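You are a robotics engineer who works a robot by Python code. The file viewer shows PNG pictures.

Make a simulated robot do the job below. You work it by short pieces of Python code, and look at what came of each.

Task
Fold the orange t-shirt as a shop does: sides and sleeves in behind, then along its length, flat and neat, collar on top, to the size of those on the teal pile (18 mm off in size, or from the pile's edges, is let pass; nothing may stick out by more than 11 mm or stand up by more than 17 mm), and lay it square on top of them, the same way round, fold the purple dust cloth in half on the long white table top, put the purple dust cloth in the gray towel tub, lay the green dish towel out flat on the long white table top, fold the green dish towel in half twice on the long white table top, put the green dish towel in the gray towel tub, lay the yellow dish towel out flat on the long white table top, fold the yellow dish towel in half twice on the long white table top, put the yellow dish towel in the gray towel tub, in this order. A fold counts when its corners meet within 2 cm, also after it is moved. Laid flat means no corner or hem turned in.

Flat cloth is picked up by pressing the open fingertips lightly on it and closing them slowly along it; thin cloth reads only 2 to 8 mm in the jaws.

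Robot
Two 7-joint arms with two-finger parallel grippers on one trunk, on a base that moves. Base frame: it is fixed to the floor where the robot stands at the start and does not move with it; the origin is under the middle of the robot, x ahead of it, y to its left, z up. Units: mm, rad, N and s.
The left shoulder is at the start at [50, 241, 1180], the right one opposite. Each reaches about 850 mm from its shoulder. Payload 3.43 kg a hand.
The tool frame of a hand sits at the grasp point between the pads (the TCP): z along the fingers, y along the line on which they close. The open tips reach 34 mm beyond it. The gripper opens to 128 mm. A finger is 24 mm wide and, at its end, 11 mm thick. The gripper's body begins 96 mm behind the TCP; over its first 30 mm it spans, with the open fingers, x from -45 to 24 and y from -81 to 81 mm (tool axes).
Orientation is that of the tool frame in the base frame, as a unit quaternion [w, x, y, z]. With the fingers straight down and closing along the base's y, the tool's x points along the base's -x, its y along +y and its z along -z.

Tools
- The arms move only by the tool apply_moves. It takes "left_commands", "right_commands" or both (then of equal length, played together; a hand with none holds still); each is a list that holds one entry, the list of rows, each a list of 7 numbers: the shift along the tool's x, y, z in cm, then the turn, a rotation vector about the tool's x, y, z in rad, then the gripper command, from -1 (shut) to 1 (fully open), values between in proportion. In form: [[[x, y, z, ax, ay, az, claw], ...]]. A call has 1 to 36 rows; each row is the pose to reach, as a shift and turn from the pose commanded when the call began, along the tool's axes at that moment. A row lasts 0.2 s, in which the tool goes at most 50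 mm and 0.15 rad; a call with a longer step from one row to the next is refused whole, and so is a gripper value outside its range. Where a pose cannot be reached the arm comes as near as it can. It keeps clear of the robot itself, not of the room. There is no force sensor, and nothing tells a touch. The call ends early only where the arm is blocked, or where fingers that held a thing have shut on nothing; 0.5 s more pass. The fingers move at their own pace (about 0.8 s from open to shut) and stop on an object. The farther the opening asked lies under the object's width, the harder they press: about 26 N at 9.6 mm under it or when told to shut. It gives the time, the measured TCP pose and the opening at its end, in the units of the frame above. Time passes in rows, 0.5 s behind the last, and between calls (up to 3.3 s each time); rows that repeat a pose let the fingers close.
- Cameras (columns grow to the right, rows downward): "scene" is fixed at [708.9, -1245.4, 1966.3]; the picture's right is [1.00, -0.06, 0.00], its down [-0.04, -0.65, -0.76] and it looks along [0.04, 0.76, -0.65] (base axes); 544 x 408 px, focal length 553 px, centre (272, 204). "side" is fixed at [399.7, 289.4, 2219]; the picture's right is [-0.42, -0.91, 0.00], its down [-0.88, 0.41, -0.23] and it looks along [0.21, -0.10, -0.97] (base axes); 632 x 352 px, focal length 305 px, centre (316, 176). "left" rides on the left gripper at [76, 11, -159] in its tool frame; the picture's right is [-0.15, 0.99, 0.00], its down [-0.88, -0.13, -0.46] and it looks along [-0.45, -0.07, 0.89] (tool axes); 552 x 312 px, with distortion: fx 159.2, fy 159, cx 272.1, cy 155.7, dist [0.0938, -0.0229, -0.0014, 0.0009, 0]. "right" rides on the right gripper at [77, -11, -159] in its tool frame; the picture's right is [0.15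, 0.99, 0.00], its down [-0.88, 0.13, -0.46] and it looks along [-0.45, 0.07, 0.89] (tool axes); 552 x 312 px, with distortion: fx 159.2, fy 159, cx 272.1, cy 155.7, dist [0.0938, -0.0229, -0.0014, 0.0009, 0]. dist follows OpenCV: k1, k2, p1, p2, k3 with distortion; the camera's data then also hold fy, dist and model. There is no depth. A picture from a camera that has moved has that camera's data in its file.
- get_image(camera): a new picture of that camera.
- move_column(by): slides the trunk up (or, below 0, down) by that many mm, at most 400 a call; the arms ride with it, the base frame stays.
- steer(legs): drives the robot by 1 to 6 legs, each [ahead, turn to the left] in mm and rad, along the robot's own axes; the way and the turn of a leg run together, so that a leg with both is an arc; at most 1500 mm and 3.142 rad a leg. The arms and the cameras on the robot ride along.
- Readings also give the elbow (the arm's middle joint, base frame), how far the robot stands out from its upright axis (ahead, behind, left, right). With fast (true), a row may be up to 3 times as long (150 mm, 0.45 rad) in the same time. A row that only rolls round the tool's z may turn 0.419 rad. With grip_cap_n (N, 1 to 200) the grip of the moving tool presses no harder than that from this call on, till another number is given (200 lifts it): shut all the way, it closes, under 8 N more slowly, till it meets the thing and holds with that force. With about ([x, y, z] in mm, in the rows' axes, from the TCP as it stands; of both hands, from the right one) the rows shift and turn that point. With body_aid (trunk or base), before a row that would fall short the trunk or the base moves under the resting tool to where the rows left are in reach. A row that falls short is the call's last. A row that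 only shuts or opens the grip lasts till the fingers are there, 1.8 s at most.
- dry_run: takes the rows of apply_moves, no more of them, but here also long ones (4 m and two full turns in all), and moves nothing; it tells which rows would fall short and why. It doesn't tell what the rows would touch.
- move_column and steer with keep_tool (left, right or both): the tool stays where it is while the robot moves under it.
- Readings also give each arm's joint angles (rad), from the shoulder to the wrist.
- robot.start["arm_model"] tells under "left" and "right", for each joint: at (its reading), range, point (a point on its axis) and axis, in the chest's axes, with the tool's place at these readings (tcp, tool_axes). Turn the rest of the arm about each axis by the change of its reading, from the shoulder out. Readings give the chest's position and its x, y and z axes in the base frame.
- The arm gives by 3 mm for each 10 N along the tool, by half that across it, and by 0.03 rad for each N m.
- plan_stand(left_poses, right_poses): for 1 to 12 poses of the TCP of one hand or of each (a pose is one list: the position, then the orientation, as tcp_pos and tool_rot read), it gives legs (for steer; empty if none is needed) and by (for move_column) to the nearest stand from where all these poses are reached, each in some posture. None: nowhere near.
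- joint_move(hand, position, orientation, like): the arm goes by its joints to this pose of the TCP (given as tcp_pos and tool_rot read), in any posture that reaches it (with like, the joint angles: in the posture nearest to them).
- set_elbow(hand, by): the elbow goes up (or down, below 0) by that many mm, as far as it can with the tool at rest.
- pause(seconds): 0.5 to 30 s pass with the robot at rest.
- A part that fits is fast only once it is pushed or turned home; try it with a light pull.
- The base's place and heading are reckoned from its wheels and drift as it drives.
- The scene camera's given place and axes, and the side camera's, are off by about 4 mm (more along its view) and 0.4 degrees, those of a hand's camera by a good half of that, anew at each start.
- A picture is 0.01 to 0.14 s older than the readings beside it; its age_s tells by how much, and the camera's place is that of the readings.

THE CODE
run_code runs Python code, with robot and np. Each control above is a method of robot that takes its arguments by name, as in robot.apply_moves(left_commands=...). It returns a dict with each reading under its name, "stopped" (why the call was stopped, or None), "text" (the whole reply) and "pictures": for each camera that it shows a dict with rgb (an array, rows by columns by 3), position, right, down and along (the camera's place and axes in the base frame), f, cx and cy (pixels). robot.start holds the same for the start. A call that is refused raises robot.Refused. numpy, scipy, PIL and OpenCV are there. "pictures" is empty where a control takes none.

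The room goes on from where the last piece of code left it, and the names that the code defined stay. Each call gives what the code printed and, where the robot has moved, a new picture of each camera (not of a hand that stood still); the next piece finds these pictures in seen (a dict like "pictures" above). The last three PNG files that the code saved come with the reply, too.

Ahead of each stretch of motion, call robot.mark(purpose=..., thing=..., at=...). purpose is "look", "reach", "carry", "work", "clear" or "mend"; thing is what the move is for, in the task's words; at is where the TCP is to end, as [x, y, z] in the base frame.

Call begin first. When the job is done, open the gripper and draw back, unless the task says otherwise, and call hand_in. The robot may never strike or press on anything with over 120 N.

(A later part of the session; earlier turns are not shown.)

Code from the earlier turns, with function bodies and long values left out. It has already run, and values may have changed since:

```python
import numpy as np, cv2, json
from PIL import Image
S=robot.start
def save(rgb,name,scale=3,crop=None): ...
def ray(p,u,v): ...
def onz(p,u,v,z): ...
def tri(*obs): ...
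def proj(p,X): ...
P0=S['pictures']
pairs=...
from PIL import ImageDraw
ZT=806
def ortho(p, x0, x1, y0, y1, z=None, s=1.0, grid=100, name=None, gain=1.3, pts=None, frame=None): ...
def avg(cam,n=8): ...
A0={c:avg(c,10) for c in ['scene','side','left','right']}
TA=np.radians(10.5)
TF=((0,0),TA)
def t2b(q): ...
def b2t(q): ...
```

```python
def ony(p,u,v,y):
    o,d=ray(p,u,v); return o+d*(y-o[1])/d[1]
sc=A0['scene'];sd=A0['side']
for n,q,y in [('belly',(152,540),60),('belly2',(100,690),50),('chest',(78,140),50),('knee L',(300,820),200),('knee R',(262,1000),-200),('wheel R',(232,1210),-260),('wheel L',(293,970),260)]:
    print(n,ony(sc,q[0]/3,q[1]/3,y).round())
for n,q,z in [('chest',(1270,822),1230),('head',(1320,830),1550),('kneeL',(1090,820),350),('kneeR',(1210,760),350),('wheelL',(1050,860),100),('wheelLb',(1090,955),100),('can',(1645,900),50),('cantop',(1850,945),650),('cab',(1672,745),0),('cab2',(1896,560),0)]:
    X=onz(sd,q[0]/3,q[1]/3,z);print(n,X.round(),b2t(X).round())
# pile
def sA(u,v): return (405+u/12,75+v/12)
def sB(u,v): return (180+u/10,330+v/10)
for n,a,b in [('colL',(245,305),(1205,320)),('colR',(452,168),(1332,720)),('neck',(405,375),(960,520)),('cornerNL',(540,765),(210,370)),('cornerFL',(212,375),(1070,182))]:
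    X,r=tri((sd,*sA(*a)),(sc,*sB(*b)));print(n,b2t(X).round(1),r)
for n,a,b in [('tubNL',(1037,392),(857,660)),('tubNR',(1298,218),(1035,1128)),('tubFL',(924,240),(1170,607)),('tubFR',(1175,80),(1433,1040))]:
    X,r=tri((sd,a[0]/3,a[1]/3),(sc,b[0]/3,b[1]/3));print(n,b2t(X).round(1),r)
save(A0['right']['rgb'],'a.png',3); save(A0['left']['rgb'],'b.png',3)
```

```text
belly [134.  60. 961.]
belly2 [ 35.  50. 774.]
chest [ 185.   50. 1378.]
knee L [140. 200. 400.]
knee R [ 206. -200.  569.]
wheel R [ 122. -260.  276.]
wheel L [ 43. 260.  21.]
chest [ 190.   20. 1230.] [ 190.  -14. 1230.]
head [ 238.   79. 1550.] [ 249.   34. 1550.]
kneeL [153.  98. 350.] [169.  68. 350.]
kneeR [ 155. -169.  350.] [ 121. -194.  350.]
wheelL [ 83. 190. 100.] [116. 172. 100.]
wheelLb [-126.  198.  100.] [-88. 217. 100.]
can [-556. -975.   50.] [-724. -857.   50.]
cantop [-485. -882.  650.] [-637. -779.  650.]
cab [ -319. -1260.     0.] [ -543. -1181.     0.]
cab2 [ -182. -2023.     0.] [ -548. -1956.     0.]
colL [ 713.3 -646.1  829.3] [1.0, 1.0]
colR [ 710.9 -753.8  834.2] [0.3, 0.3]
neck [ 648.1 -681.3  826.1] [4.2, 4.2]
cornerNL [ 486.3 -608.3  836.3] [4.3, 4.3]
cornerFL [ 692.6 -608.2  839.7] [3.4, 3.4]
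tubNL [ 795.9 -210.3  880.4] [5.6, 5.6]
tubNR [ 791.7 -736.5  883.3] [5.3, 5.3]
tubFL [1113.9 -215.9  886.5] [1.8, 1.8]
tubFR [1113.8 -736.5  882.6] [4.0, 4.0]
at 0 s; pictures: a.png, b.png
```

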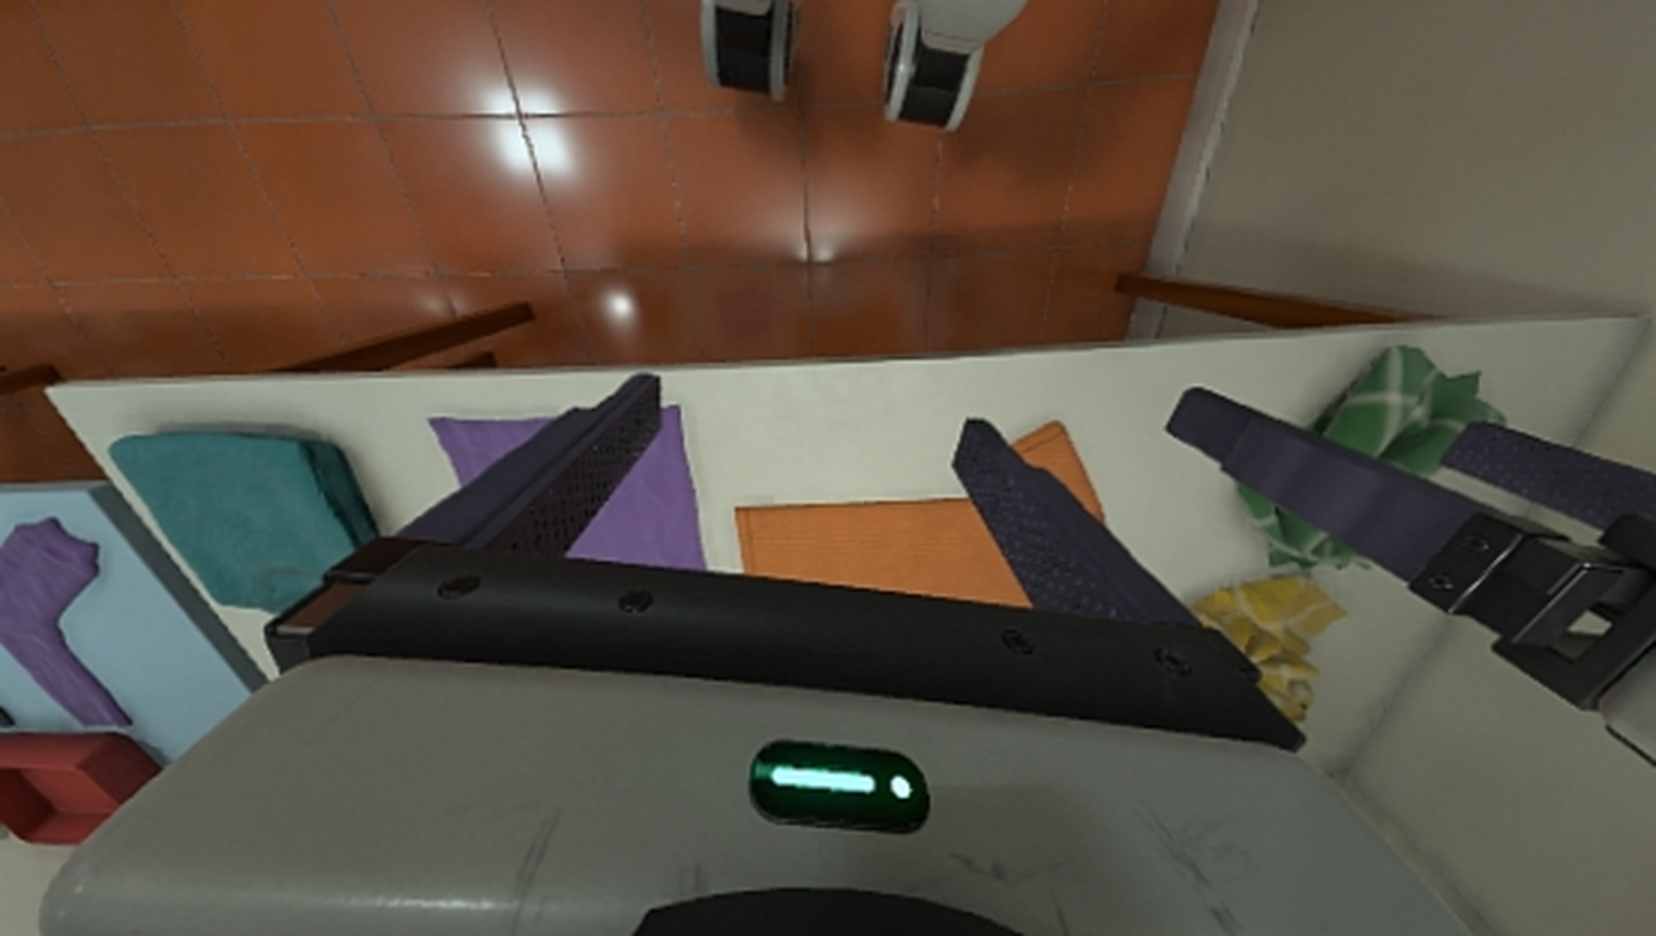

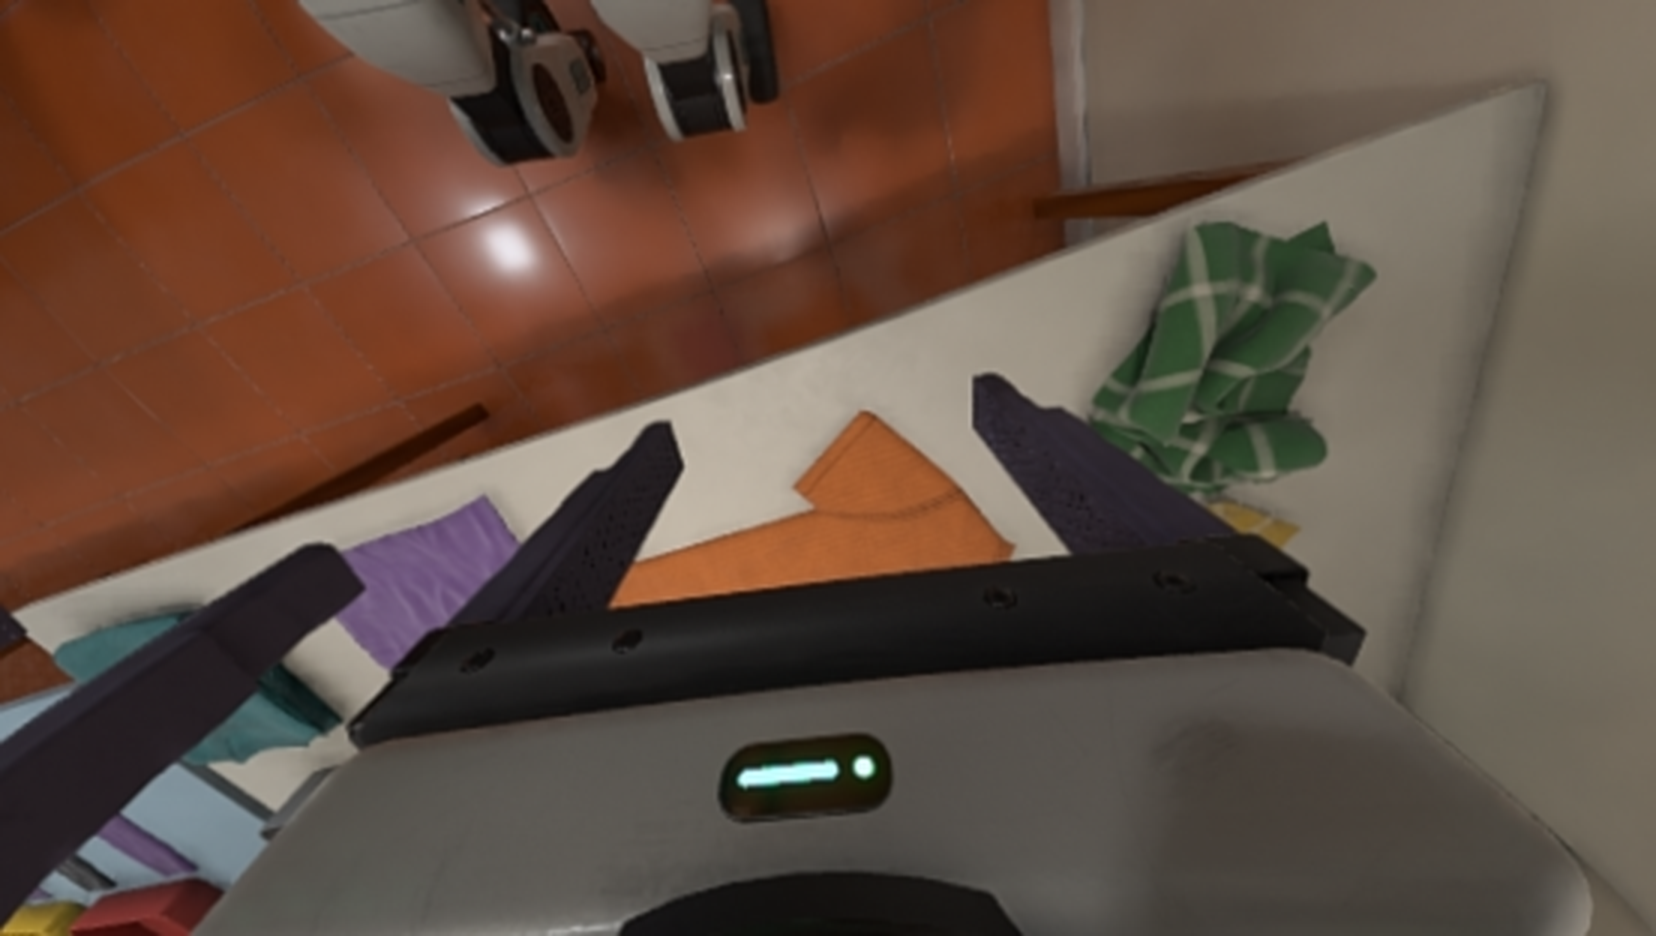

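```python
from scipy.spatial.transform import Rotation as Rot, Slerp
from scipy.interpolate import PchipInterpolator, CubicSpline
from scipy.optimize import least_squares
AM=S['arm_model']
def q2R(q): return Rot.from_quat([q[1],q[2],q[3],q[0]]).as_matrix()
def R2q(R): x,y,z,w=Rot.from_matrix(R).as_quat(); return [w,x,y,z]
def rv(v): return Rot.from_rotvec(np.array(v,float)).as_matrix()
def Rz(a): return rv([0,0,a])
def fk(h,q,full=False):
    m=AM[h];R=np.eye(3);t=np.zeros(3);pts=[];axs=[]
    for i in range(7):
        p=np.array(m['point'][i]);a=np.array(m['axis'][i]);a=a/np.linalg.norm(a)
        pts.append(R@p+t);axs.append(R@a)
        th=q[i]-m['at'][i];K=np.array([[0,-a[2],a[1]],[a[2],0,-a[0]],[-a[1],a[0],0]])
        Ri=np.eye(3)+np.sin(th)*K+(1-np.cos(th))*K@K
        t=R@(p-Ri@p)+t;R=R@Ri
    P=R@np.array(m['tcp'])+t;Rt=R@np.array(m['tool_axes']).T
    return (P,Rt,np.array(pts),np.array(axs)) if full else (P,Rt)
def ik(h,P,R,q0,it=60):
    lo,hi=np.array(AM[h]['range']).T;q=np.array(q0,float);mid=(lo+hi)/2
    for k in range(it):
        p,r,pts,axs=fk(h,q,True)
        e=np.r_[(P-p)/300,Rot.from_matrix(R@r.T).as_rotvec()]
        if np.linalg.norm(e)<1e-3 and k>3: break
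        J=np.vstack([np.cross(axs,p-pts).T/300,axs.T])
        Ji=J.T@np.linalg.inv(J@J.T+2e-3*np.eye(6))
        g=np.where(q>hi-0.35,hi-0.35-q,0)+np.where(q<lo+0.35,lo+0.35-q,0)
        dq=Ji@e+0.3*(np.eye(7)-Ji@J)@g;dq*=min(1,0.3/np.abs(dq).max())
        q=np.clip(q+dq,lo+0.02,hi-0.02)
    p,r=fk(h,q);return q,np.linalg.norm(P-p),np.linalg.norm(Rot.from_matrix(R@r.T).as_rotvec())
RD=np.diag([-1.,1,-1])
def ori(yaw=0,pitch=0,roll=0):
    # table frame; degrees. pitch>0: fingers point forward (away from the camera side); roll>0: fingers point to hand's left (+y)
    return Rz(np.radians(yaw))@rv([0,-np.radians(pitch),0])@rv([np.radians(roll),0,0])@RD
def chk(h,poses,stand,zc=1180,q0=None):
    q=np.array(q0 if q0 is not None else AM[h]['at']);out=[]
    Rb=Rz(np.radians(stand[2]));o=np.array([stand[0],stand[1],zc])
    for P,R in poses:
        q,ep,er=ik(h,Rb.T@(np.array(P,float)-o),Rb.T@R,q,200)
        el=Rb@fk(h,q,True)[2][3]+o
        out.append(q);print(h,np.round(P),'err',round(ep,1),round(er,2),'q',q.round(2),'elb',el.round())
    return out
def tcp(tip,R): return np.array(tip,float)-34*R[:,2]
for st,zc in [((230,0,-8),1180),((260,0,-8),1130)]:
  print(st,zc)
  chk('left',[(tcp(p,R),R) for p,R in [((525,190,808),ori(0,0)),((690,190,960),ori(0,0)),((850,190,820),ori(0,0)),((1045,190,808),ori(0,35)),((880,190,960),ori(0,40)),((720,190,820),ori(0,50))]],st,zc)
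  chk('right',[(tcp(p,R),R) for p,R in [((612,-160,808),ori(0,20)),((690,-160,880),ori(0,0)),((765,-160,820),ori(0,-10)),((957,-160,808),ori(0,30)),((880,-160,880),ori(0,40)),((805,-160,820),ori(0,55))]],st,zc)
for n,q in [('legL',(1118,285)),('legR',(533,312))]: print(n,b2t(onz(A0['right'],q[0]/3,q[1]/3,0)).round())
```

```text
(230, 0, -8) 1180
left [525. 190. 842.] err 0.1 0.0 q [-1.01  2.4   0.45  2.47  1.24 -0.81  1.77] elb [ 548.  404. 1289.]
left [690. 190. 994.] err 0.1 0.0 q [-0.74  2.42  0.64  1.92  2.07 -1.14  0.94] elb [ 512.  402. 1347.]
left [850. 190. 854.] err 113.4 0.23 q [-1.13  2.55  0.66  1.15  2.22 -1.    0.53] elb [ 579.  360. 1278.]
left [1025.  190.  836.] err 246.3 0.39 q [-1.13  2.55  0.58  1.    1.73 -0.4   0.92] elb [ 579.  361. 1276.]
left [858. 190. 986.] err 0.2 0.0 q [-0.84  2.53  0.51  1.86  1.14 -0.67  1.58] elb [ 540.  371. 1340.]
left [694. 190. 842.] err 81.9 0.16 q [-1.13  2.55  0.36  2.36  0.1  -1.34  2.54] elb [ 578.  364. 1274.]
right [ 600. -160.  840.] err 0.0 0.0 q [ 1.69  0.53 -2.14  2.21 -2.2   1.13 -1.41] elb [ 498. -426. 1201.]
right [ 690. -160.  914.] err 0.0 0.0 q [ 1.82  0.39 -2.    1.6  -1.34  1.24 -2.16] elb [ 516. -386. 1244.]
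right [ 771. -160.  853.] err 0.2 0.0 q [ 1.56  0.06 -1.98  0.77 -1.19  1.43 -2.63] elb [ 553. -290. 1167.]
right [ 940. -160.  837.] err 0.2 0.0 q [ 1.46 -0.05 -2.06  0.54 -1.5   0.76 -2.56] elb [ 553. -257. 1136.]
right [ 858. -160.  906.] err 0.0 0.0 q [ 1.84  0.24 -2.29  1.48 -2.07  0.7  -1.63] elb [ 532. -344. 1249.]
right [ 777. -160.  840.] err 17.1 0.08 q [ 1.62  0.33 -2.34  1.83 -2.84  1.07 -0.98] elb [ 529. -373. 1180.]
(260, 0, -8) 1130
left [525. 190. 842.] err 61.4 0.14 q [-0.85  2.26  0.51  2.49  1.39 -0.97  1.71] elb [ 539.  440. 1252.]
left [690. 190. 994.] err 0.2 0.0 q [-0.63  2.33  0.74  2.    2.1  -1.3   0.99] elb [ 516.  425. 1302.]
left [850. 190. 854.] err 38.1 0.09 q [-1.13  2.55  0.73  1.31  2.12 -1.09  0.64] elb [ 609.  359. 1229.]
left [1025.  190.  836.] err 159.0 0.26 q [-1.13  2.55  0.64  1.12  1.65 -0.51  0.96] elb [ 609.  360. 1227.]
left [858. 190. 986.] err 0.2 0.0 q [-0.68  2.47  0.53  1.98  1.26 -0.77  1.49] elb [ 537.  392. 1312.]
left [694. 190. 842.] err 34.9 0.08 q [-1.13  2.48  0.4   2.49  0.17 -1.41  2.44] elb [ 600.  383. 1219.]
right [ 600. -160.  840.] err 0.0 0.0 q [ 1.8   0.58 -2.08  2.37 -2.08  1.22 -1.37] elb [ 516. -436. 1181.]
right [ 690. -160.  914.] err 0.0 0.0 q [ 1.91  0.46 -1.94  1.74 -1.3   1.32 -2.09] elb [ 528. -404. 1219.]
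right [ 771. -160.  853.] err 0.0 0.0 q [ 1.68  0.19 -1.95  1.07 -1.19  1.45 -2.48] elb [ 574. -329. 1157.]
right [ 940. -160.  837.] err 0.0 0.0 q [ 1.63  0.12 -2.06  0.96 -1.63  0.82 -2.3 ] elb [ 580. -309. 1139.]
right [ 858. -160.  906.] err 0.0 0.0 q [ 1.93  0.34 -2.19  1.66 -2.05  0.83 -1.66] elb [ 544. -373. 1223.]
right [ 777. -160.  840.] err 3.1 0.02 q [ 1.71  0.41 -2.29  2.03 -2.84  1.17 -1.05] elb [ 547. -395. 1158.]
legL [480. 685.   0.]
legR [ 486. -799.    0.]
at 0 s; pictures: none, as the robot has not moved
```

```python
from scipy.ndimage import map_coordinates, gaussian_filter1d
ODO=np.array([0.,0.,-TA])   # odometry frame -> table frame
def xf(p,R,t):
    q=dict(p);q['position']=R@np.array(p['position'],float)+t
    for k in ('right','down','along'): q[k]=R@np.array(p[k],float)
    return q
CAL={'scene':np.zeros(6),'side':np.zeros(6),'left':np.zeros(6),'right':np.zeros(6)} # in camera axes: rot(3), shift(3)
def cal(p,c):
    q=dict(p);M=np.array([p['right'],p['down'],p['along']],float).T
    q['position']=np.array(p['position'])+M@c[3:];M2=M@rv(c[:3])
    q['right'],q['down'],q['along']=M2.T;return q
def T(p,cam,odo=None,c=None):
    p=cal(p,CAL[cam] if c is None else c)
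    if cam in('scene','side'): return xf(p,Rz(-TA),np.zeros(3))
    o=ODO if odo is None else odo
    return xf(p,Rz(o[2]),np.array([o[0],o[1],0]))
def samp(p,X):
    u,v=proj(p,X);im=p['rgb'].astype(float)
    ok=(u>1)&(v>1)&(u<im.shape[1]-1)&(v<im.shape[0]-1)
    return np.stack([map_coordinates(im[...,k],[v-0.5,u-0.5],order=1,mode='nearest') for k in range(3)],-1),ok
def edge(p,a,b,z,n=10,sr=14,marg=0.08):
    a=np.array(a,float);b=np.array(b,float);t=(b-a)/np.linalg.norm(b-a);nn=np.array([-t[1],t[0]])
    s=np.arange(-sr,sr+.1,0.5);out=[]
    for f in np.linspace(marg,1-marg,n):
        c=a+(b-a)*f;G=c+s[:,None,None]*nn+np.linspace(-5,5,5)[None,:,None]*t
        col,ok=samp(p,np.concatenate([G,np.full(G.shape[:2]+(1,),z)],-1))
        if not ok.all(): continue
        col=col.mean(1);c0=col[:5].mean(0);c1=col[-5:].mean(0);d=c1-c0
        if np.linalg.norm(d)<15: continue
        w=(col-c0)@d/(d@d);g=gaussian_filter1d(w,3,order=1);i=g.argmax()
        if i<4 or i>len(s)-5: continue
        off=s[i]+0.5*0.5*(g[i-1]-g[i+1])/(g[i-1]-2*g[i]+g[i+1])
        out.append(np.r_[c+off*nn,c0,c1])
    return np.array(out)
np.set_printoptions(suppress=True,linewidth=170,precision=3)
L={'near':((602,-178),(602,110)),'far':((967,-178),(967,110)),'hem':((602,-178),(967,-178)),'tab':((427,-850),(427,500)),'purL':((470,-225),(735,-225)),'purR':((475,-494),(740,-494)),'purN':((474,-225),(474,-494)),'purF':((742,-225),(742,-494)),'tabR':((430,-864),(700,-864))}
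for k,(a,b) in L.items():
    for c in ['side','scene','right','left']:
        e=edge(T(A0[c],c),a,b,807,n=8,sr=18)
        ax=0 if abs(a[0]-b[0])<5 else 1
        if len(e): print(k,c,e[:,ax].round(1), 'at',e[[0,-1],1-ax].round())
def top(p,x0,x1,y0,y1,z=None,s=1.5,name='o1.png',**k): return ortho(p,x0,x1,y0,y1,z=z,s=s,name=name,**k)
def row(ims,name):
    W=sum(i.width for i in ims);H=max(i.height for i in ims);I=Image.new('RGB',(W,H));x=0
    for i in ims: I.paste(i,(x,0));x+=i.width
    I.save(name)
row([top(T(A0[c],c),440,760,-850,-560,z=834,s=2,name='ret',grid=50,gain=1.6) for c in ['side','scene','right']],'o1.png')
```

```text
near side [601.6 602.6 601.9 602.5 602.5 602.4 602.4 601.3] at [-155.   87.]
near scene [593.9 593.8 593.9 594.  593.4 592.8 593.  592.6] at [-155.   87.]
near right [601.3 599.1 599.9 601.1 598.7 599.6 600.6 597.8] at [-155.   87.]
near left [608.7 602.7 602.5 602.  601.5 601.4 601.3] at [-120.   87.]
far side [967.7 967.6 967.4 967.1 968.4 967.9 967.2 967.8] at [-155.   87.]
far scene [958.9 958.  957.6 958.1 957.6 956.8 956.6] at [-120.   87.]
far right [952.4 953.  967.3 968.8 951.2 952.4 957.9 965.2] at [-155.   87.]
far left [982.3 966.3 966.4 972.9 979.8 982.5] at [-155.   18.]
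hem side [-178.8 -178.8 -178.8 -178.3 -178.3 -178.  -178.2 -178.2] at [631. 938.]
hem scene [-181.4 -182.2 -180.7 -179.3 -191.7 -190.  -187.6] at [631. 938.]
hem right [-177.2 -177.4] at [631. 675.]
tab side [427.4 426.9 426.7 426.6 426.4 426.4 427.8 425.6] at [-742.  392.]
tab scene [423.1 421.3 420.1 419.5 417.4 416.2 414.7] at [-580.  392.]
tab right [423.  422.7 421.  430.1 425.8 426.  423.3 415.3] at [-742.  392.]
tab left [428.2 427.3 425.4 426.7 427.1 427.1 426.3 420.9] at [-742.  392.]
purL side [-224.9 -226.6 -225.4 -224.8 -225.5 -227.9 -227.4 -223.4] at [491. 714.]
purL scene [-224.5 -223.2 -224.1 -223.4 -224.9 -225.  -224.4 -221.4] at [491. 714.]
purL right [-224.3 -225.5 -224.1 -222.8 -224.2 -225.4 -225.3] at [491. 682.]
purL left [-216.4 -218.7 -239.9] at [491. 555.]
purR side [-492.4 -490.9 -493.5 -496.2 -498.2 -495.4 -492.4 -490.2] at [496. 719.]
purR scene [-497.  -491.  -494.2 -496.3 -496.6 -494.6 -490.8 -488.5] at [496. 719.]
purR right [-491.9 -489.5 -491.5] at [496. 560.]
purR left [-491.7 -485.9 -487.9 -486.5 -503.5] at [560. 687.]
purN side [469.1 474.3 475.8 474.8 475.5 477.  476.1 472.1] at [-247. -472.]
purN scene [461.2 467.5 469.2 468.6 469.2 471.2 470.1 466.3] at [-247. -472.]
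purN right [460.1 466.8 462.5 467.9 475.4 477.6 476.6 472.4] at [-247. -472.]
purN left [472.6 477.7 478.8 477.7 478.9 467.  462.2 469. ] at [-247. -472.]
purF side [737.2 739.1 743.  746.8 746.7 743.1 740.1 742.3] at [-247. -472.]
purF scene [729.9 731.9 735.8 740.8 739.7 735.6 734.3 736.9] at [-247. -472.]
purF right [752.  755.1 734.5 754.8] at [-279. -472.]
purF left [727.  730.3 745.8] at [-247. -472.]
tabR side [-862.9 -863.  -863.3 -862.8 -863.9 -863.1 -863.3 -862.7] at [452. 678.]
tabR right [-855.1 -854.9 -854.5 -854.2 -854.4 -854.4 -854.8 -854.4] at [452. 678.]
tabR left [-852.7 -878.8] at [516. 549.]
at 0 s; pictures: o1.png
```

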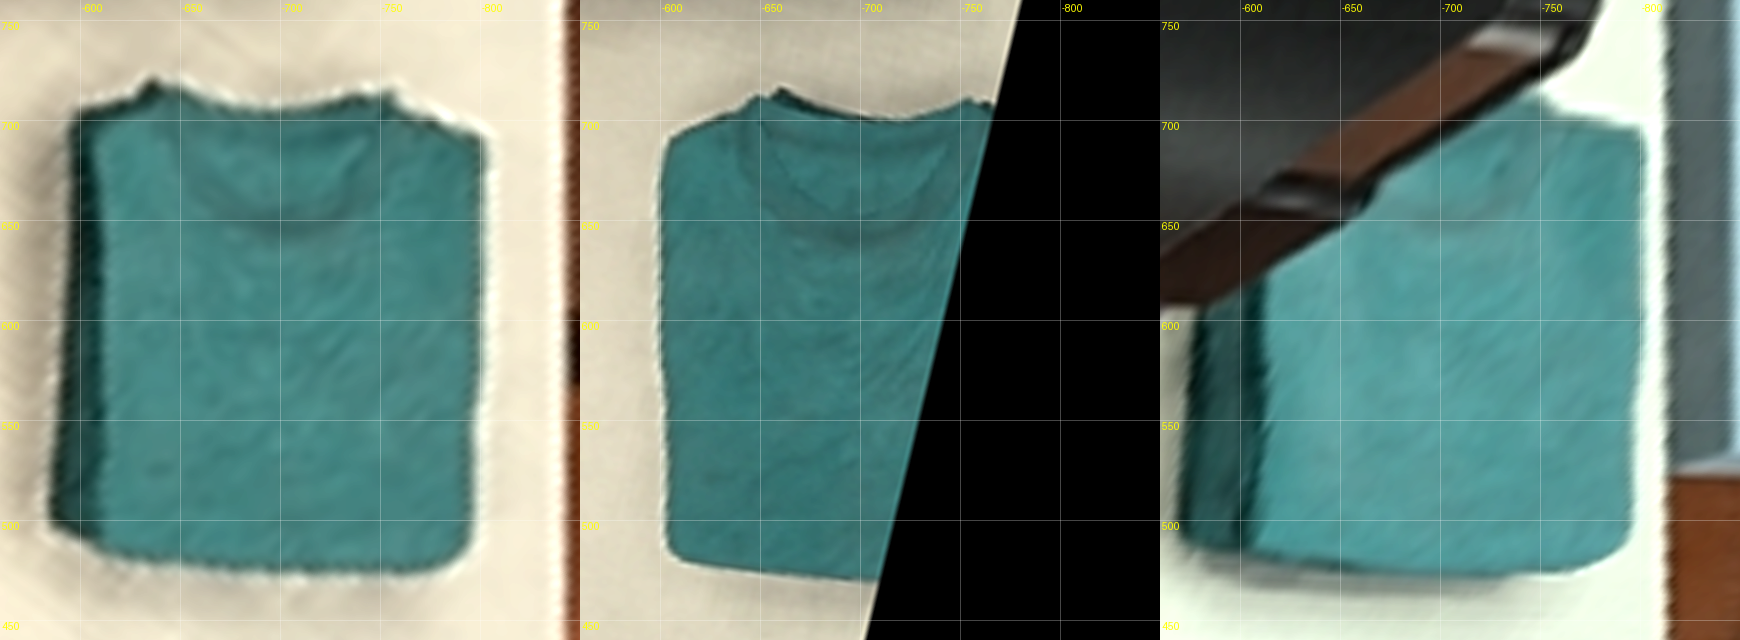

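```python
# calibrate the scene camera onto the side camera
def onzp(p,X,p2,z):
    u,v=proj(p,X);return onz(p2,u,v,z)
obs=[]
for k in ['near','far','tab','purL','purR','purN','purF']:
    a,b=L[k];ax=0 if abs(a[0]-b[0])<5 else 1
    e1=edge(T(A0['side'],'side'),a,b,807,n=8,sr=18);e2=edge(T(A0['scene'],'scene'),a,b,807,n=8,sr=18)
    for r in e2:
        j=np.abs(e1[:,1-ax]-r[1-ax]).argmin();obs.append((np.r_[r[:2],807],ax,e1[j,ax]))
obs+= [(np.r_[b2t(onz(A0['scene'],515/3,514/3,807))],1,b2t(onz(A0['side'],931/3,707/3,807))[1]),(np.r_[b2t(onz(A0['scene'],980/3,443/3,807))],1,b2t(onz(A0['side'],733/3,422/3,807))[1])]
p_old=T(A0['scene'],'scene')
def res(c): 
    p=T(A0['scene'],'scene',c=c);return np.r_[[onzp(p_old,X,p,807)[ax]-t for X,ax,t in obs],c[:3]/0.007,c[3:]/4]
r=least_squares(res,np.zeros(6),loss='soft_l1',x_scale=[.005]*3+[4]*3);CAL['scene']=r.x;print(r.x,np.std(r.fun[:-6]))

def o2t(P,R=None):
    M=Rz(ODO[2]);P=M@np.array(P,float)+np.r_[ODO[:2],0];return P if R is None else (P,M@R)
def t2o(P,R=None):
    M=Rz(ODO[2]).T;P=M@(np.array(P,float)-np.r_[ODO[:2],0]);return P if R is None else (P,M@R)
LAST=S;CMD={};CLAW={'left':1.,'right':1.}
def sync(r,hands=('left','right')):
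    global LAST;LAST=r
    for h in hands: CMD[h]=(np.array(r[h+'_tcp_pos'],float),q2R(r[h+'_tool_rot']))
def tipnow(h,r=None):
    r=r or LAST;P,R=o2t(r[h+'_tcp_pos'],q2R(r[h+'_tool_rot']));return P+34*R[:,2]
def cmdtip(h):
    P,R=o2t(*CMD[h]);return P+34*R[:,2],R
def rep(r=None):
    r=r or LAST
    b=r['robot x, y, heading'];bp=o2t([b[0],b[1],0])
    print('t',r['t'],'stopped',r['stopped'],'| base',bp[:2].round(),round(np.degrees(b[2]+ODO[2]),1),'chest z',r['chest position'][2])
    for h in('left','right'):
        print(' ',h,'tip',tipnow(h,r).round(1),'err',(tipnow(h,r)-cmdtip(h)[0]).round(1),'w',r[h+'_gripper_width'],'q',np.round(r[h+'_joint angles'],2),'elb',o2t(r[h+'_elbow']).round())
def mark(purpose,thing,at): robot.mark(purpose=purpose,thing=thing,at=[float(x) for x in t2o(at)])
def w2c(w): return float(np.clip(w/64-1,-1,1))
def path(h,wps,start=None):
    # wps: (rows, tip or None, R or None, width or None); smooth through all
    P,R=start[:2] if start else cmdtip(h);w=start[2] if start else (CLAW[h]+1)*64
    ts=[0];Ps=[P];Rs=[R];ws=[w]
    for n,p,r,ww in wps:
        ts.append(ts[-1]+n);Ps.append(Ps[-1] if p is None else np.array(p,float));Rs.append(Rs[-1] if r is None else r);ws.append(ws[-1] if ww is None else ww)
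    ts=np.array(ts,float);tt=np.arange(1,ts[-1]+1)
    ang=np.r_[0,np.cumsum([Rot.from_matrix(a.T@b).magnitude()+1e-9 for a,b in zip(Rs[:-1],Rs[1:])])]
    te=np.r_[-1,ts,ts[-1]+1]
    def pc(v): v=np.array(v);return PchipInterpolator(te,np.concatenate([v[:1],v,v[-1:]]))(tt)
    PP=pc(Ps);RR=Slerp(ang,Rot.from_matrix(Rs))(np.clip(pc(ang),0,ang[-1])).as_matrix();WW=np.interp(tt,ts,ws)
    return [(PP[i],RR[i],WW[i]) for i in range(len(tt))]
def rows(h,seq):
    P0,R0=CMD[h];out=[]
    for p,R,w in seq:
        P,Ro=t2o(p-34*R[:,2],R);out.append([float(x) for x in np.r_[R0.T@(P-P0)/10,Rot.from_matrix(R0.T@Ro).as_rotvec(),w2c(w)]])
    return out
def steps(h,seq):
    P,R=cmdtip(h);a=b=0
    for p,r,w in seq:
        a=max(a,np.linalg.norm((p-34*r[:,2])-(P-34*R[:,2])));b=max(b,Rot.from_matrix(R.T@r).magnitude());P,R=p,r
    return round(a,1),round(b,3)
def play(left=None,right=None,show=True,**kw):
    global LAST
    sq={h:s for h,s in(('left',left),('right',right)) if s}
    n=max(len(s) for s in sq.values())
    for h in sq:
        sq[h]=sq[h]+[sq[h][-1]]*(n-len(sq[h]));st=steps(h,sq[h])
        assert kw.get('fast') or (st[0]<=50 and st[1]<=0.15) or kw.get('_ok'),(h,st)
    kw.pop('_ok',None)
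    for i in range(0,n,36):
        r=robot.apply_moves(**{h+'_commands':[rows(h,s[i:i+36])] for h,s in sq.items()},**kw);LAST=r
        for h,s in sq.items():
            p,R,w=s[i:i+36][-1];CMD[h]=t2o(p-34*R[:,2],R);CLAW[h]=w2c(w)
        if r['stopped']:
            print('STOPPED',r['text']);rep(r);sync(r,sq.keys());return r
    if show: rep(r)
    return r
def dry(left=None,right=None):
    sq={h:s for h,s in(('left',left),('right',right)) if s};n=max(len(s) for s in sq.values())
    k=int(np.ceil(n/36));a={}
    for h,s in sq.items():
        print(h,'steps',steps(h,s),end=' ');s=s+[s[-1]]*(n-len(s));a[h+'_commands']=[rows(h,s[::-1][::k][::-1])]
    print(robot.dry_run(**a)['text'])
sync(S)
mark('reach','orange t-shirt',(560,190,1113))
r=robot.steer(legs=[[115,0.40],[113,-0.33]]);sync(r);print(r['text']);rep()
```

```text
[-0.001  0.006  0.005 -0.514 -1.669 -2.756] 1.047920564571111
t: 3.0
left_tcp_pos: [558.8, 333.3, 1113.0]
left_tool_rot: [0.0, -0.039, 0.999, 0.0]
left_gripper_width: 127.9
left_joint angles: [-0.424, 2.255, 0.778, 2.049, 2.222, -1.485, 0.857]
left_elbow: [332.9, 532.0, 1362.0]
right_tcp_pos: [593.6, 78.3, 1156.0]
right_tool_rot: [0.0, -0.038, 0.999, 0.001]
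right_gripper_width: 127.9
right_joint angles: [2.135, 0.222, -1.55, 1.592, -1.014, 1.695, -1.73]
right_elbow: [551.0, -216.0, 1344.0]
trunk travel left (down, up): [-351.0, 50.0]
robot x, y, heading: [221.6, 50.8, 0.078]
stands out: [420.0, 280.0, 550.0, 340.0]
chest position: [221.7, 50.0, 1179.8]
chest axes: [[0.9972, 0.0752, -0.0004], [-0.0752, 0.9972, 0.0002], [0.0004, -0.0002, 1.0]]
t 3.0 stopped None | base [227.  10.] -6.0 chest z 1179.8
  left tip [ 610.2  225.9 1079. ] err [0. 0. 0.] w 127.9 q [-0.42  2.26  0.78  2.05  2.22 -1.48  0.86] elb [ 424.  462. 1362.]
  right tip [ 597.9  -31.1 1122. ] err [0. 0. 0.] w 127.9 q [ 2.13  0.22 -1.55  1.59 -1.01  1.7  -1.73] elb [ 502. -313. 1344.]
at 3 s; pictures: scene, right, left, side
```

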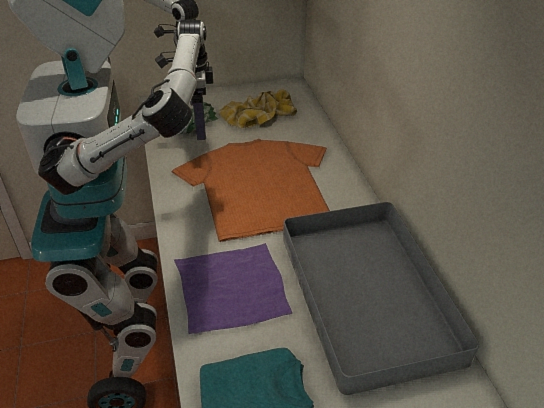

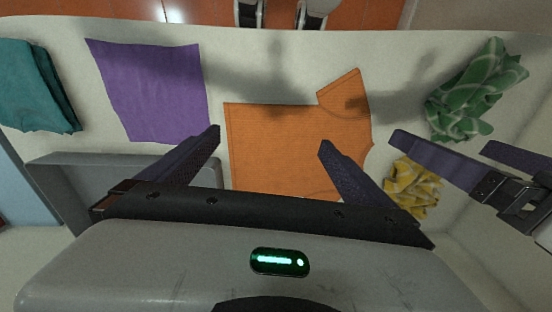

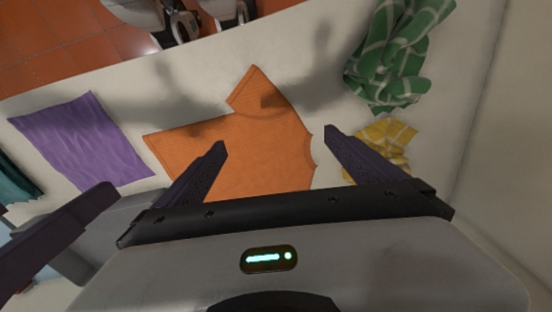

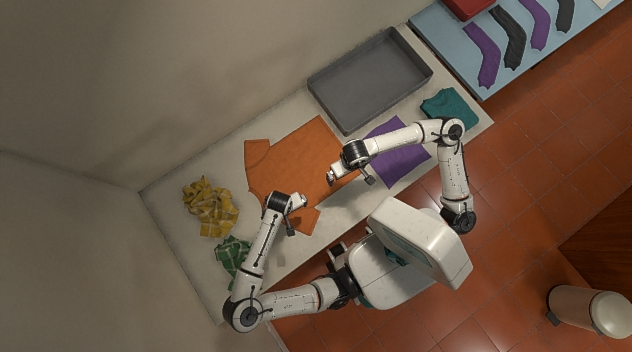

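```python
A1={c:avg(c,6) for c in ['left','right']}
L.update({'slA':((503,198),(568,98)),'slB':((503,198),(630,272)),'shN':((630,272),(715,308))})
REF={}
for k,(a,b) in L.items():
    e=edge(T(A0['side'],'side'),a,b,807,n=14 if k!='tab' else 30,sr=14,marg=0.1 if k!='tab' else 0.02);REF[k]=e[:,:2]
    if k=='tab': e=e[np.abs(e[:,0]-426.8)<1.2];REF[k]=np.c_[np.full(30,426.8),np.linspace(-840,480,30)]
def sdist(k,q):
    a,b=np.array(L[k],float);t=(b-a)/np.linalg.norm(b-a);n=np.array([-t[1],t[0]])
    R=REF[k];return (q[:2]-a)@n-np.interp((q[:2]-a)@t,(R-a)@t,gaussian_filter1d((R-a)@n,1,mode='nearest'))
def isbg(c): return c.min()>90 and (c.max()-c.min())<0.3*c.max()
def collect(p,cam,keys,odo=None,sr=14):
    q=T(p,cam,odo);out=[]
    for k in keys:
        for r in edge(q,*L[k],807,n=10 if k!='tab' else 30,sr=sr,marg=0.12 if k!='tab' else 0.03):
            c0,c1=r[2:5],r[5:8]
            if not(isbg(c0) or isbg(c1)): continue
            o=c1 if isbg(c0) else c0
            if k.startswith('pur'): good=o[2]>o[1]*1.25 and o.max()>70 and o[0]>o[1]*1.15
            elif k.startswith('tab'): good=o[0]>1.4*o[2]
            else: good=o[0]>1.8*o[2]
            X=np.r_[r[:2],807]
            if good and np.linalg.norm(X-q['position'])<850: out.append((k,*proj(q,X)))
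    return out
ODO0=np.array([0,0,-TA])
ks=[k for k in L if k!='tabR']
sets=[(A0[c],c,0,collect(A0[c],c,ks,ODO0)) for c in('left','right')]+[(A1[c],c,1,collect(A1[c],c,ks)) for c in('left','right')]
print([len(s[3]) for s in sets])
def res(x,ret=False):
    out=[]
    for p,c,i,ob in sets:
        o=x[0:3] if i else x[16:19];q=T(p,c,ODO0+o,c=x[4:10] if c=='left' else x[10:16])
        out+=[sdist(k,onz(q,u,v,807+x[3]-(1.5 if k=='tab' else 0))) for k,u,v in ob]
    if ret: return np.array(out)
    return np.r_[np.array(out)/2,x[4:7]/.003,x[7:10]/2,x[10:13]/.003,x[13:16]/2,x[16:18]/6,x[18]/.007]
r=least_squares(res,np.zeros(19),loss='soft_l1',x_scale=[3,3,.005,3]+([.003]*3+[2]*3)*2+[3,3,.005]);print(r.x,np.std(res(r.x,True)),np.std(res(r.x*0,True)))
X1=r.x
```

```text
[68, 66, 67, 87]
[-0.985  0.844 -0.006 -4.908  0.006 -0.001 -0.001 -1.7    0.452 -0.461  0.002  0.002  0.002  1.502  0.025  0.735  1.323 -0.949 -0.003] 1.356704463622463 3.7186170903839177
at 3 s; pictures: none, as the robot has not moved
```

```python
ODO=ODO0+X1[:3];CAL['left']=X1[4:10].copy();CAL['right']=X1[10:16].copy();ZT=800
def stand(r=None):
    r=r or LAST;c=o2t(r['chest position']);return (c[0],c[1],np.degrees(r['robot x, y, heading'][2]+ODO[2])),c[2]
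st,zc=stand();print(st,zc)
LP=[((530,192,860),ori(0,0)),((530,192,802),ori(0,0)),((690,190,960),ori(0,0)),((850,190,820),ori(0,0)),((1045,190,802),ori(0,40)),((880,190,960),ori(0,45)),((720,190,820),ori(0,55))]
RP=[((612,-160,860),ori(0,10)),((612,-160,802),ori(0,10)),((690,-160,880),ori(0,0)),((765,-160,820),ori(0,-5)),((957,-160,802),ori(0,35)),((880,-160,880),ori(0,40)),((805,-160,820),ori(0,50))]
qs=chk('left',[(tcp(p,R),R) for p,R in LP],st,zc,q0=[2.0,0.7,-2.0,2.2,1.5,-1.2,1.2])
chk('right',[(tcp(p,R),R) for p,R in RP],st,zc,q0=LAST['right_joint angles'])
dry(left=path('left',[(5,p,R,40) for p,R in LP]),right=path('right',[(5,p,R,40) for p,R in RP]))
```

```text
(np.float64(226.163401023202), np.float64(8.223406402302052), np.float64(-6.379554334932636)) 1179.8
left [530. 192. 894.] err 0.1 0.0 q [ 1.93  1.   -2.18  2.47  1.45 -1.23  1.55] elb [ 503.  474. 1232.]
left [530. 192. 836.] err 0.0 0.0 q [ 1.76  0.95 -2.25  2.41  1.23 -1.14  1.61] elb [ 521.  463. 1203.]
left [690. 190. 994.] err 0.0 0.0 q [ 2.06  0.84 -2.03  1.87  1.86 -1.4   1.05] elb [ 525.  437. 1276.]
left [850. 190. 854.] err 0.2 0.0 q [ 1.62  0.45 -2.04  0.98  1.87 -1.23  0.58] elb [ 601.  330. 1185.]
left [1023.  190.  828.] err 0.1 0.0 q [ 1.42  0.27 -2.1   0.58  1.51 -0.53  0.71] elb [ 607.  273. 1125.]
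left [856. 190. 984.] err 0.0 0.0 q [ 2.05  0.75 -2.29  1.89  0.91 -0.91  1.57] elb [ 539.  418. 1277.]
left [692. 190. 840.] err 0.1 0.0 q [ 1.5   0.81 -2.39  2.29 -0.06 -1.44  2.18] elb [ 548.  431. 1148.]
right [ 606. -160.  893.] err 0.0 0.0 q [ 1.76  0.64 -1.97  2.13 -1.77  1.21 -1.72] elb [ 486. -434. 1222.]
right [ 606. -160.  835.] err 0.0 0.0 q [ 1.65  0.6  -2.05  2.08 -1.92  1.13 -1.68] elb [ 496. -425. 1191.]
right [ 690. -160.  914.] err 0.0 0.0 q [ 1.76  0.47 -1.93  1.62 -1.41  1.3  -2.15] elb [ 514. -391. 1228.]
right [ 768. -160.  854.] err 0.0 0.0 q [ 1.57  0.22 -1.92  1.02 -1.33  1.34 -2.5 ] elb [ 548. -320. 1173.]
right [ 937. -160.  830.] err 0.1 0.0 q [ 1.46  0.1  -2.04  0.77 -1.78  0.68 -2.31] elb [ 553. -284. 1137.]
right [ 858. -160.  906.] err 0.0 0.0 q [ 1.75  0.36 -2.14  1.5  -2.14  0.8  -1.72] elb [ 530. -362. 1223.]
right [ 779. -160.  842.] err 0.1 0.0 q [ 1.58  0.46 -2.21  1.83 -2.81  1.02 -1.19] elb [ 519. -390. 1170.]
left steps (np.float64(65.6), 0.199) right steps (np.float64(82.2), 0.192) left hand would fall short: row 18, 19, 20, 21, 22, 23, 24, 25, 26, 27, 28, 34, 35 (row 18: joint 1, 2 at its end (1 is at the shoulder); short by 9.0 mm and 0.0 rad; another posture of the arm reaches the last pose; with body_aid the robot looks for a place from which the rows are in reach)
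at 3 s; pictures: scene, side
```

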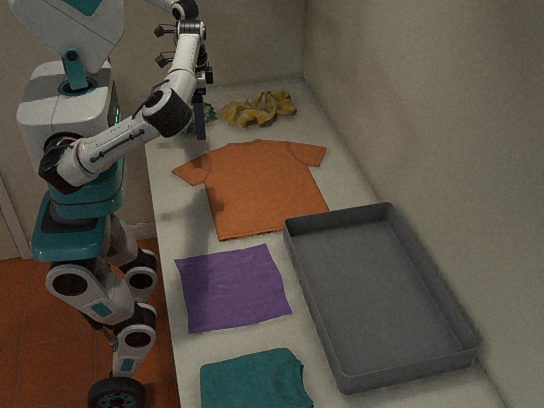

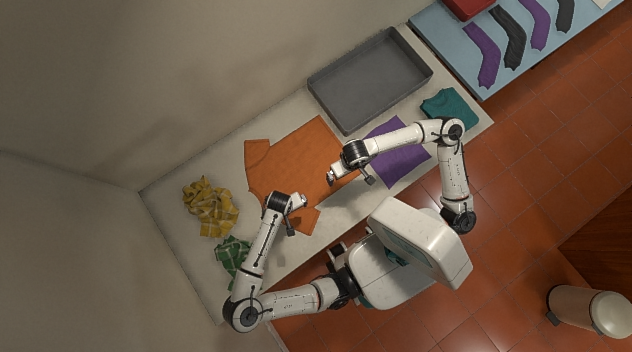

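```python
def jm(h,tip,R,like=None):
    P,Ro=t2o(tcp(tip,R),R)
    kw=dict(hand=h,position=[float(x) for x in P],orientation=[float(x) for x in R2q(Ro)])
    if like is not None: kw['like']=[float(x) for x in like]
    r=robot.joint_move(**kw);sync(r,[h]);rep(r);return r
R=ori(-8,0);q=chk('left',[(tcp((575,200,960),R),R)],st,zc,q0=[2.1,0.95,-2.1,2.3,1.7,-1.3,1.3])[0]
mark('reach','orange t-shirt near sleeve and hem',(526,191,836))
r=jm('left',(575,200,960),R,q)
gL=np.array([526,191.]);gR=np.array([618,-161.])
RL=ori(-13,0);RR=ori(40,0)
pl=path('left',[(9,(*gL,818),RL,38)]);pr=path('right',[(9,(*gR,818),RR,38)])
pl=path('left',[(12,(*gL,818),RL,38)]);pr=path('right',[(12,(*gR,818),RR,38)])
dry(pl,pr)
```

```text
left [575. 200. 994.] err 0.0 0.0 q [ 2.19  1.03 -2.06  2.32  1.83 -1.41  1.16] elb [ 478.  481. 1274.]
t 8.3 stopped None | base [227.   9.] -6.4 chest z 1179.7
  left tip [575.3 200.2 959.7] err [0. 0. 0.] w 127.9 q [ 2.13  1.05 -2.    2.32  1.82 -1.44  1.17] elb [ 481.  484. 1263.]
  right tip [ 596.8  -33.7 1122.2] err [0.  0.2 0.2] w 127.9 q [ 2.14  0.22 -1.56  1.59 -1.01  1.69 -1.73] elb [ 500. -315. 1346.]
left steps (np.float64(18.6), 0.011) right steps (np.float64(40.9), 0.1) every row is in reach
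at 8 s; pictures: scene, left, side
```

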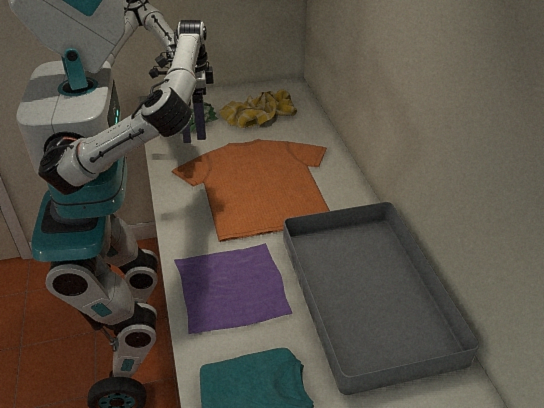

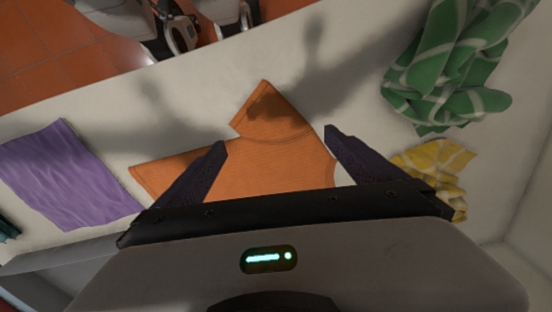

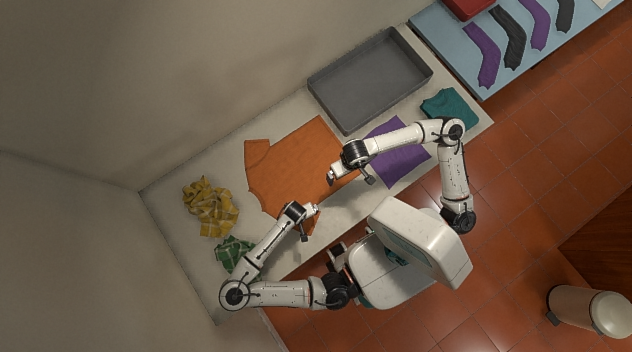

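```python
A2={'left':avg('left',4)}
r=play(pl,pr)
A3={c:avg(c,4) for c in ['left','right']}
def hv(P,name='a.png',box=(170,30,390,190),s=4):
    row([Image.fromarray(np.clip(P[c]['rgb']*1.25,0,255).astype(np.uint8)).crop(box).resize(((box[2]-box[0])*s,(box[3]-box[1])*s),Image.LANCZOS) for c in ('left','right') if c in P],name)
hv(A3)
sets+= [(A2['left'],'left',1,collect(A2['left'],'left',ks))]+[(A3[c],c,1,collect(A3[c],c,ks)) for c in('left','right')]
print([len(s[3]) for s in sets])
r=least_squares(res,X1,loss='soft_l1',x_scale=[3,3,.005,3]+([.003]*3+[2]*3)*2+[3,3,.005]);print(r.x,np.std(res(r.x,True)));X2=r.x
```

```text
t 11.1 stopped None | base [227.   9.] -6.4 chest z 1180.2
  left tip [526.8 191.2 817.7] err [ 0.8  0.2 -0.3] w 38.2 q [ 1.76  0.98 -2.19  2.44  1.27 -1.2   1.38] elb [ 516.  467. 1203.]
  right tip [ 617.4 -161.7  817.9] err [-0.6 -0.7 -0.1] w 38.2 q [ 1.59  0.59 -1.9   1.9  -1.66  1.26 -2.63] elb [ 497. -422. 1179.]
[68, 66, 67, 87, 44, 12, 17]
[-1.014  0.698 -0.006 -5.105  0.006 -0.     0.    -2.512  0.514 -0.621  0.001  0.003  0.002  1.179 -0.114  0.844  1.299 -1.026 -0.002] 1.3376466786869845
at 11 s; pictures: scene, right, left, side, a.png
```

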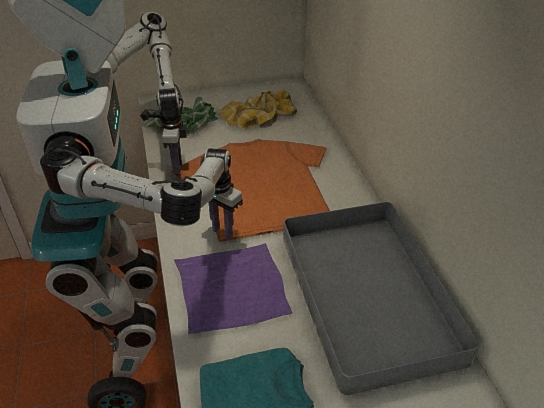

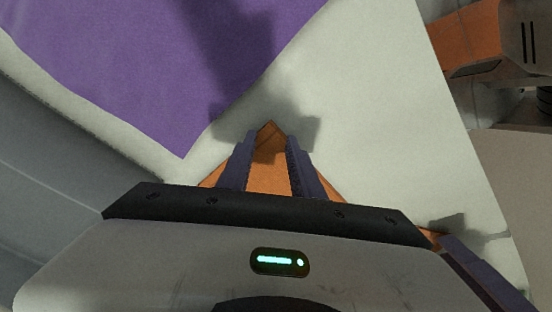

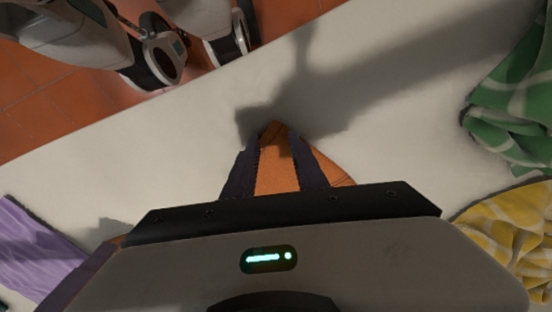

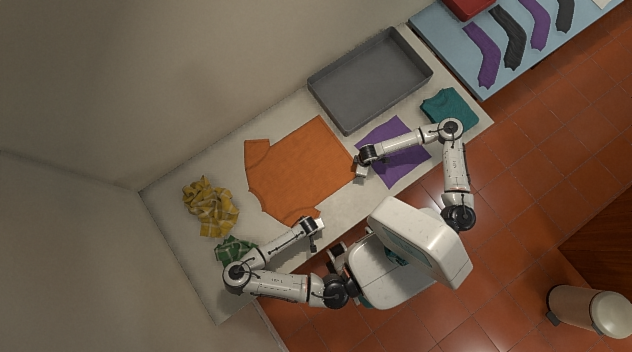

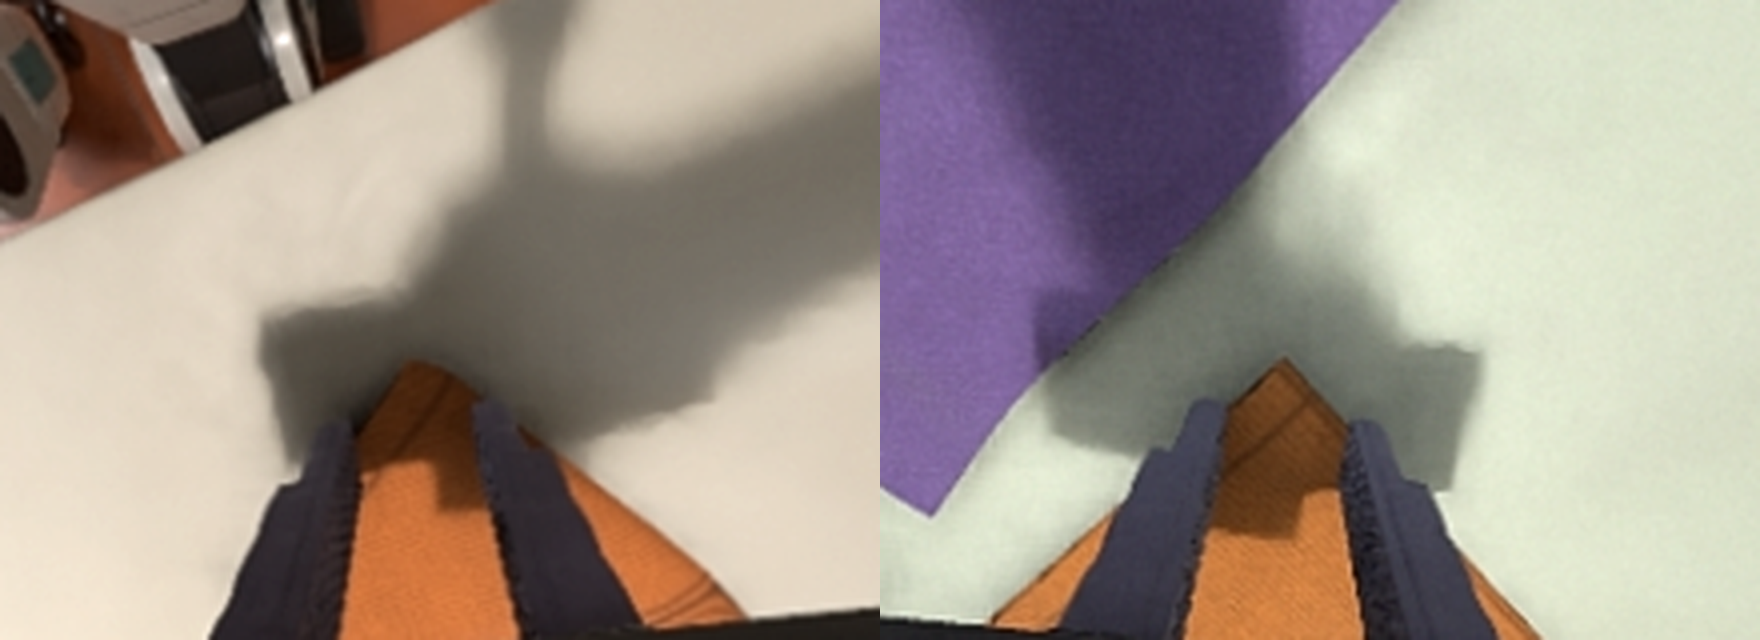

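```python
gL=np.array([528,191.]);gR=np.array([620,-159.])
r=play(path('left',[(4,(*gL,798.5),RL,38)]),path('right',[(4,(*gR,798.5),RR,38)]))
hv(r['pictures'] if 'left' in r['pictures'] else {c:avg(c,2) for c in ['left','right']})
print(r['pictures'].keys())
```

```text
t 12.2 stopped None | base [227.   9.] -6.4 chest z 1181.4
  left tip [527.6 191.  802.6] err [-0.4  0.   4.1] w 37.9 q [ 1.66  0.98 -2.15  2.41  1.21 -1.2   1.37] elb [ 516.  468. 1187.]
  right tip [ 619.4 -159.5  802.4] err [-0.6 -0.5  3.9] w 38.2 q [ 1.56  0.57 -1.91  1.87 -1.69  1.24 -2.62] elb [ 501. -417. 1171.]
dict_keys([])
at 12 s; pictures: scene, right, left, side, a.png
```

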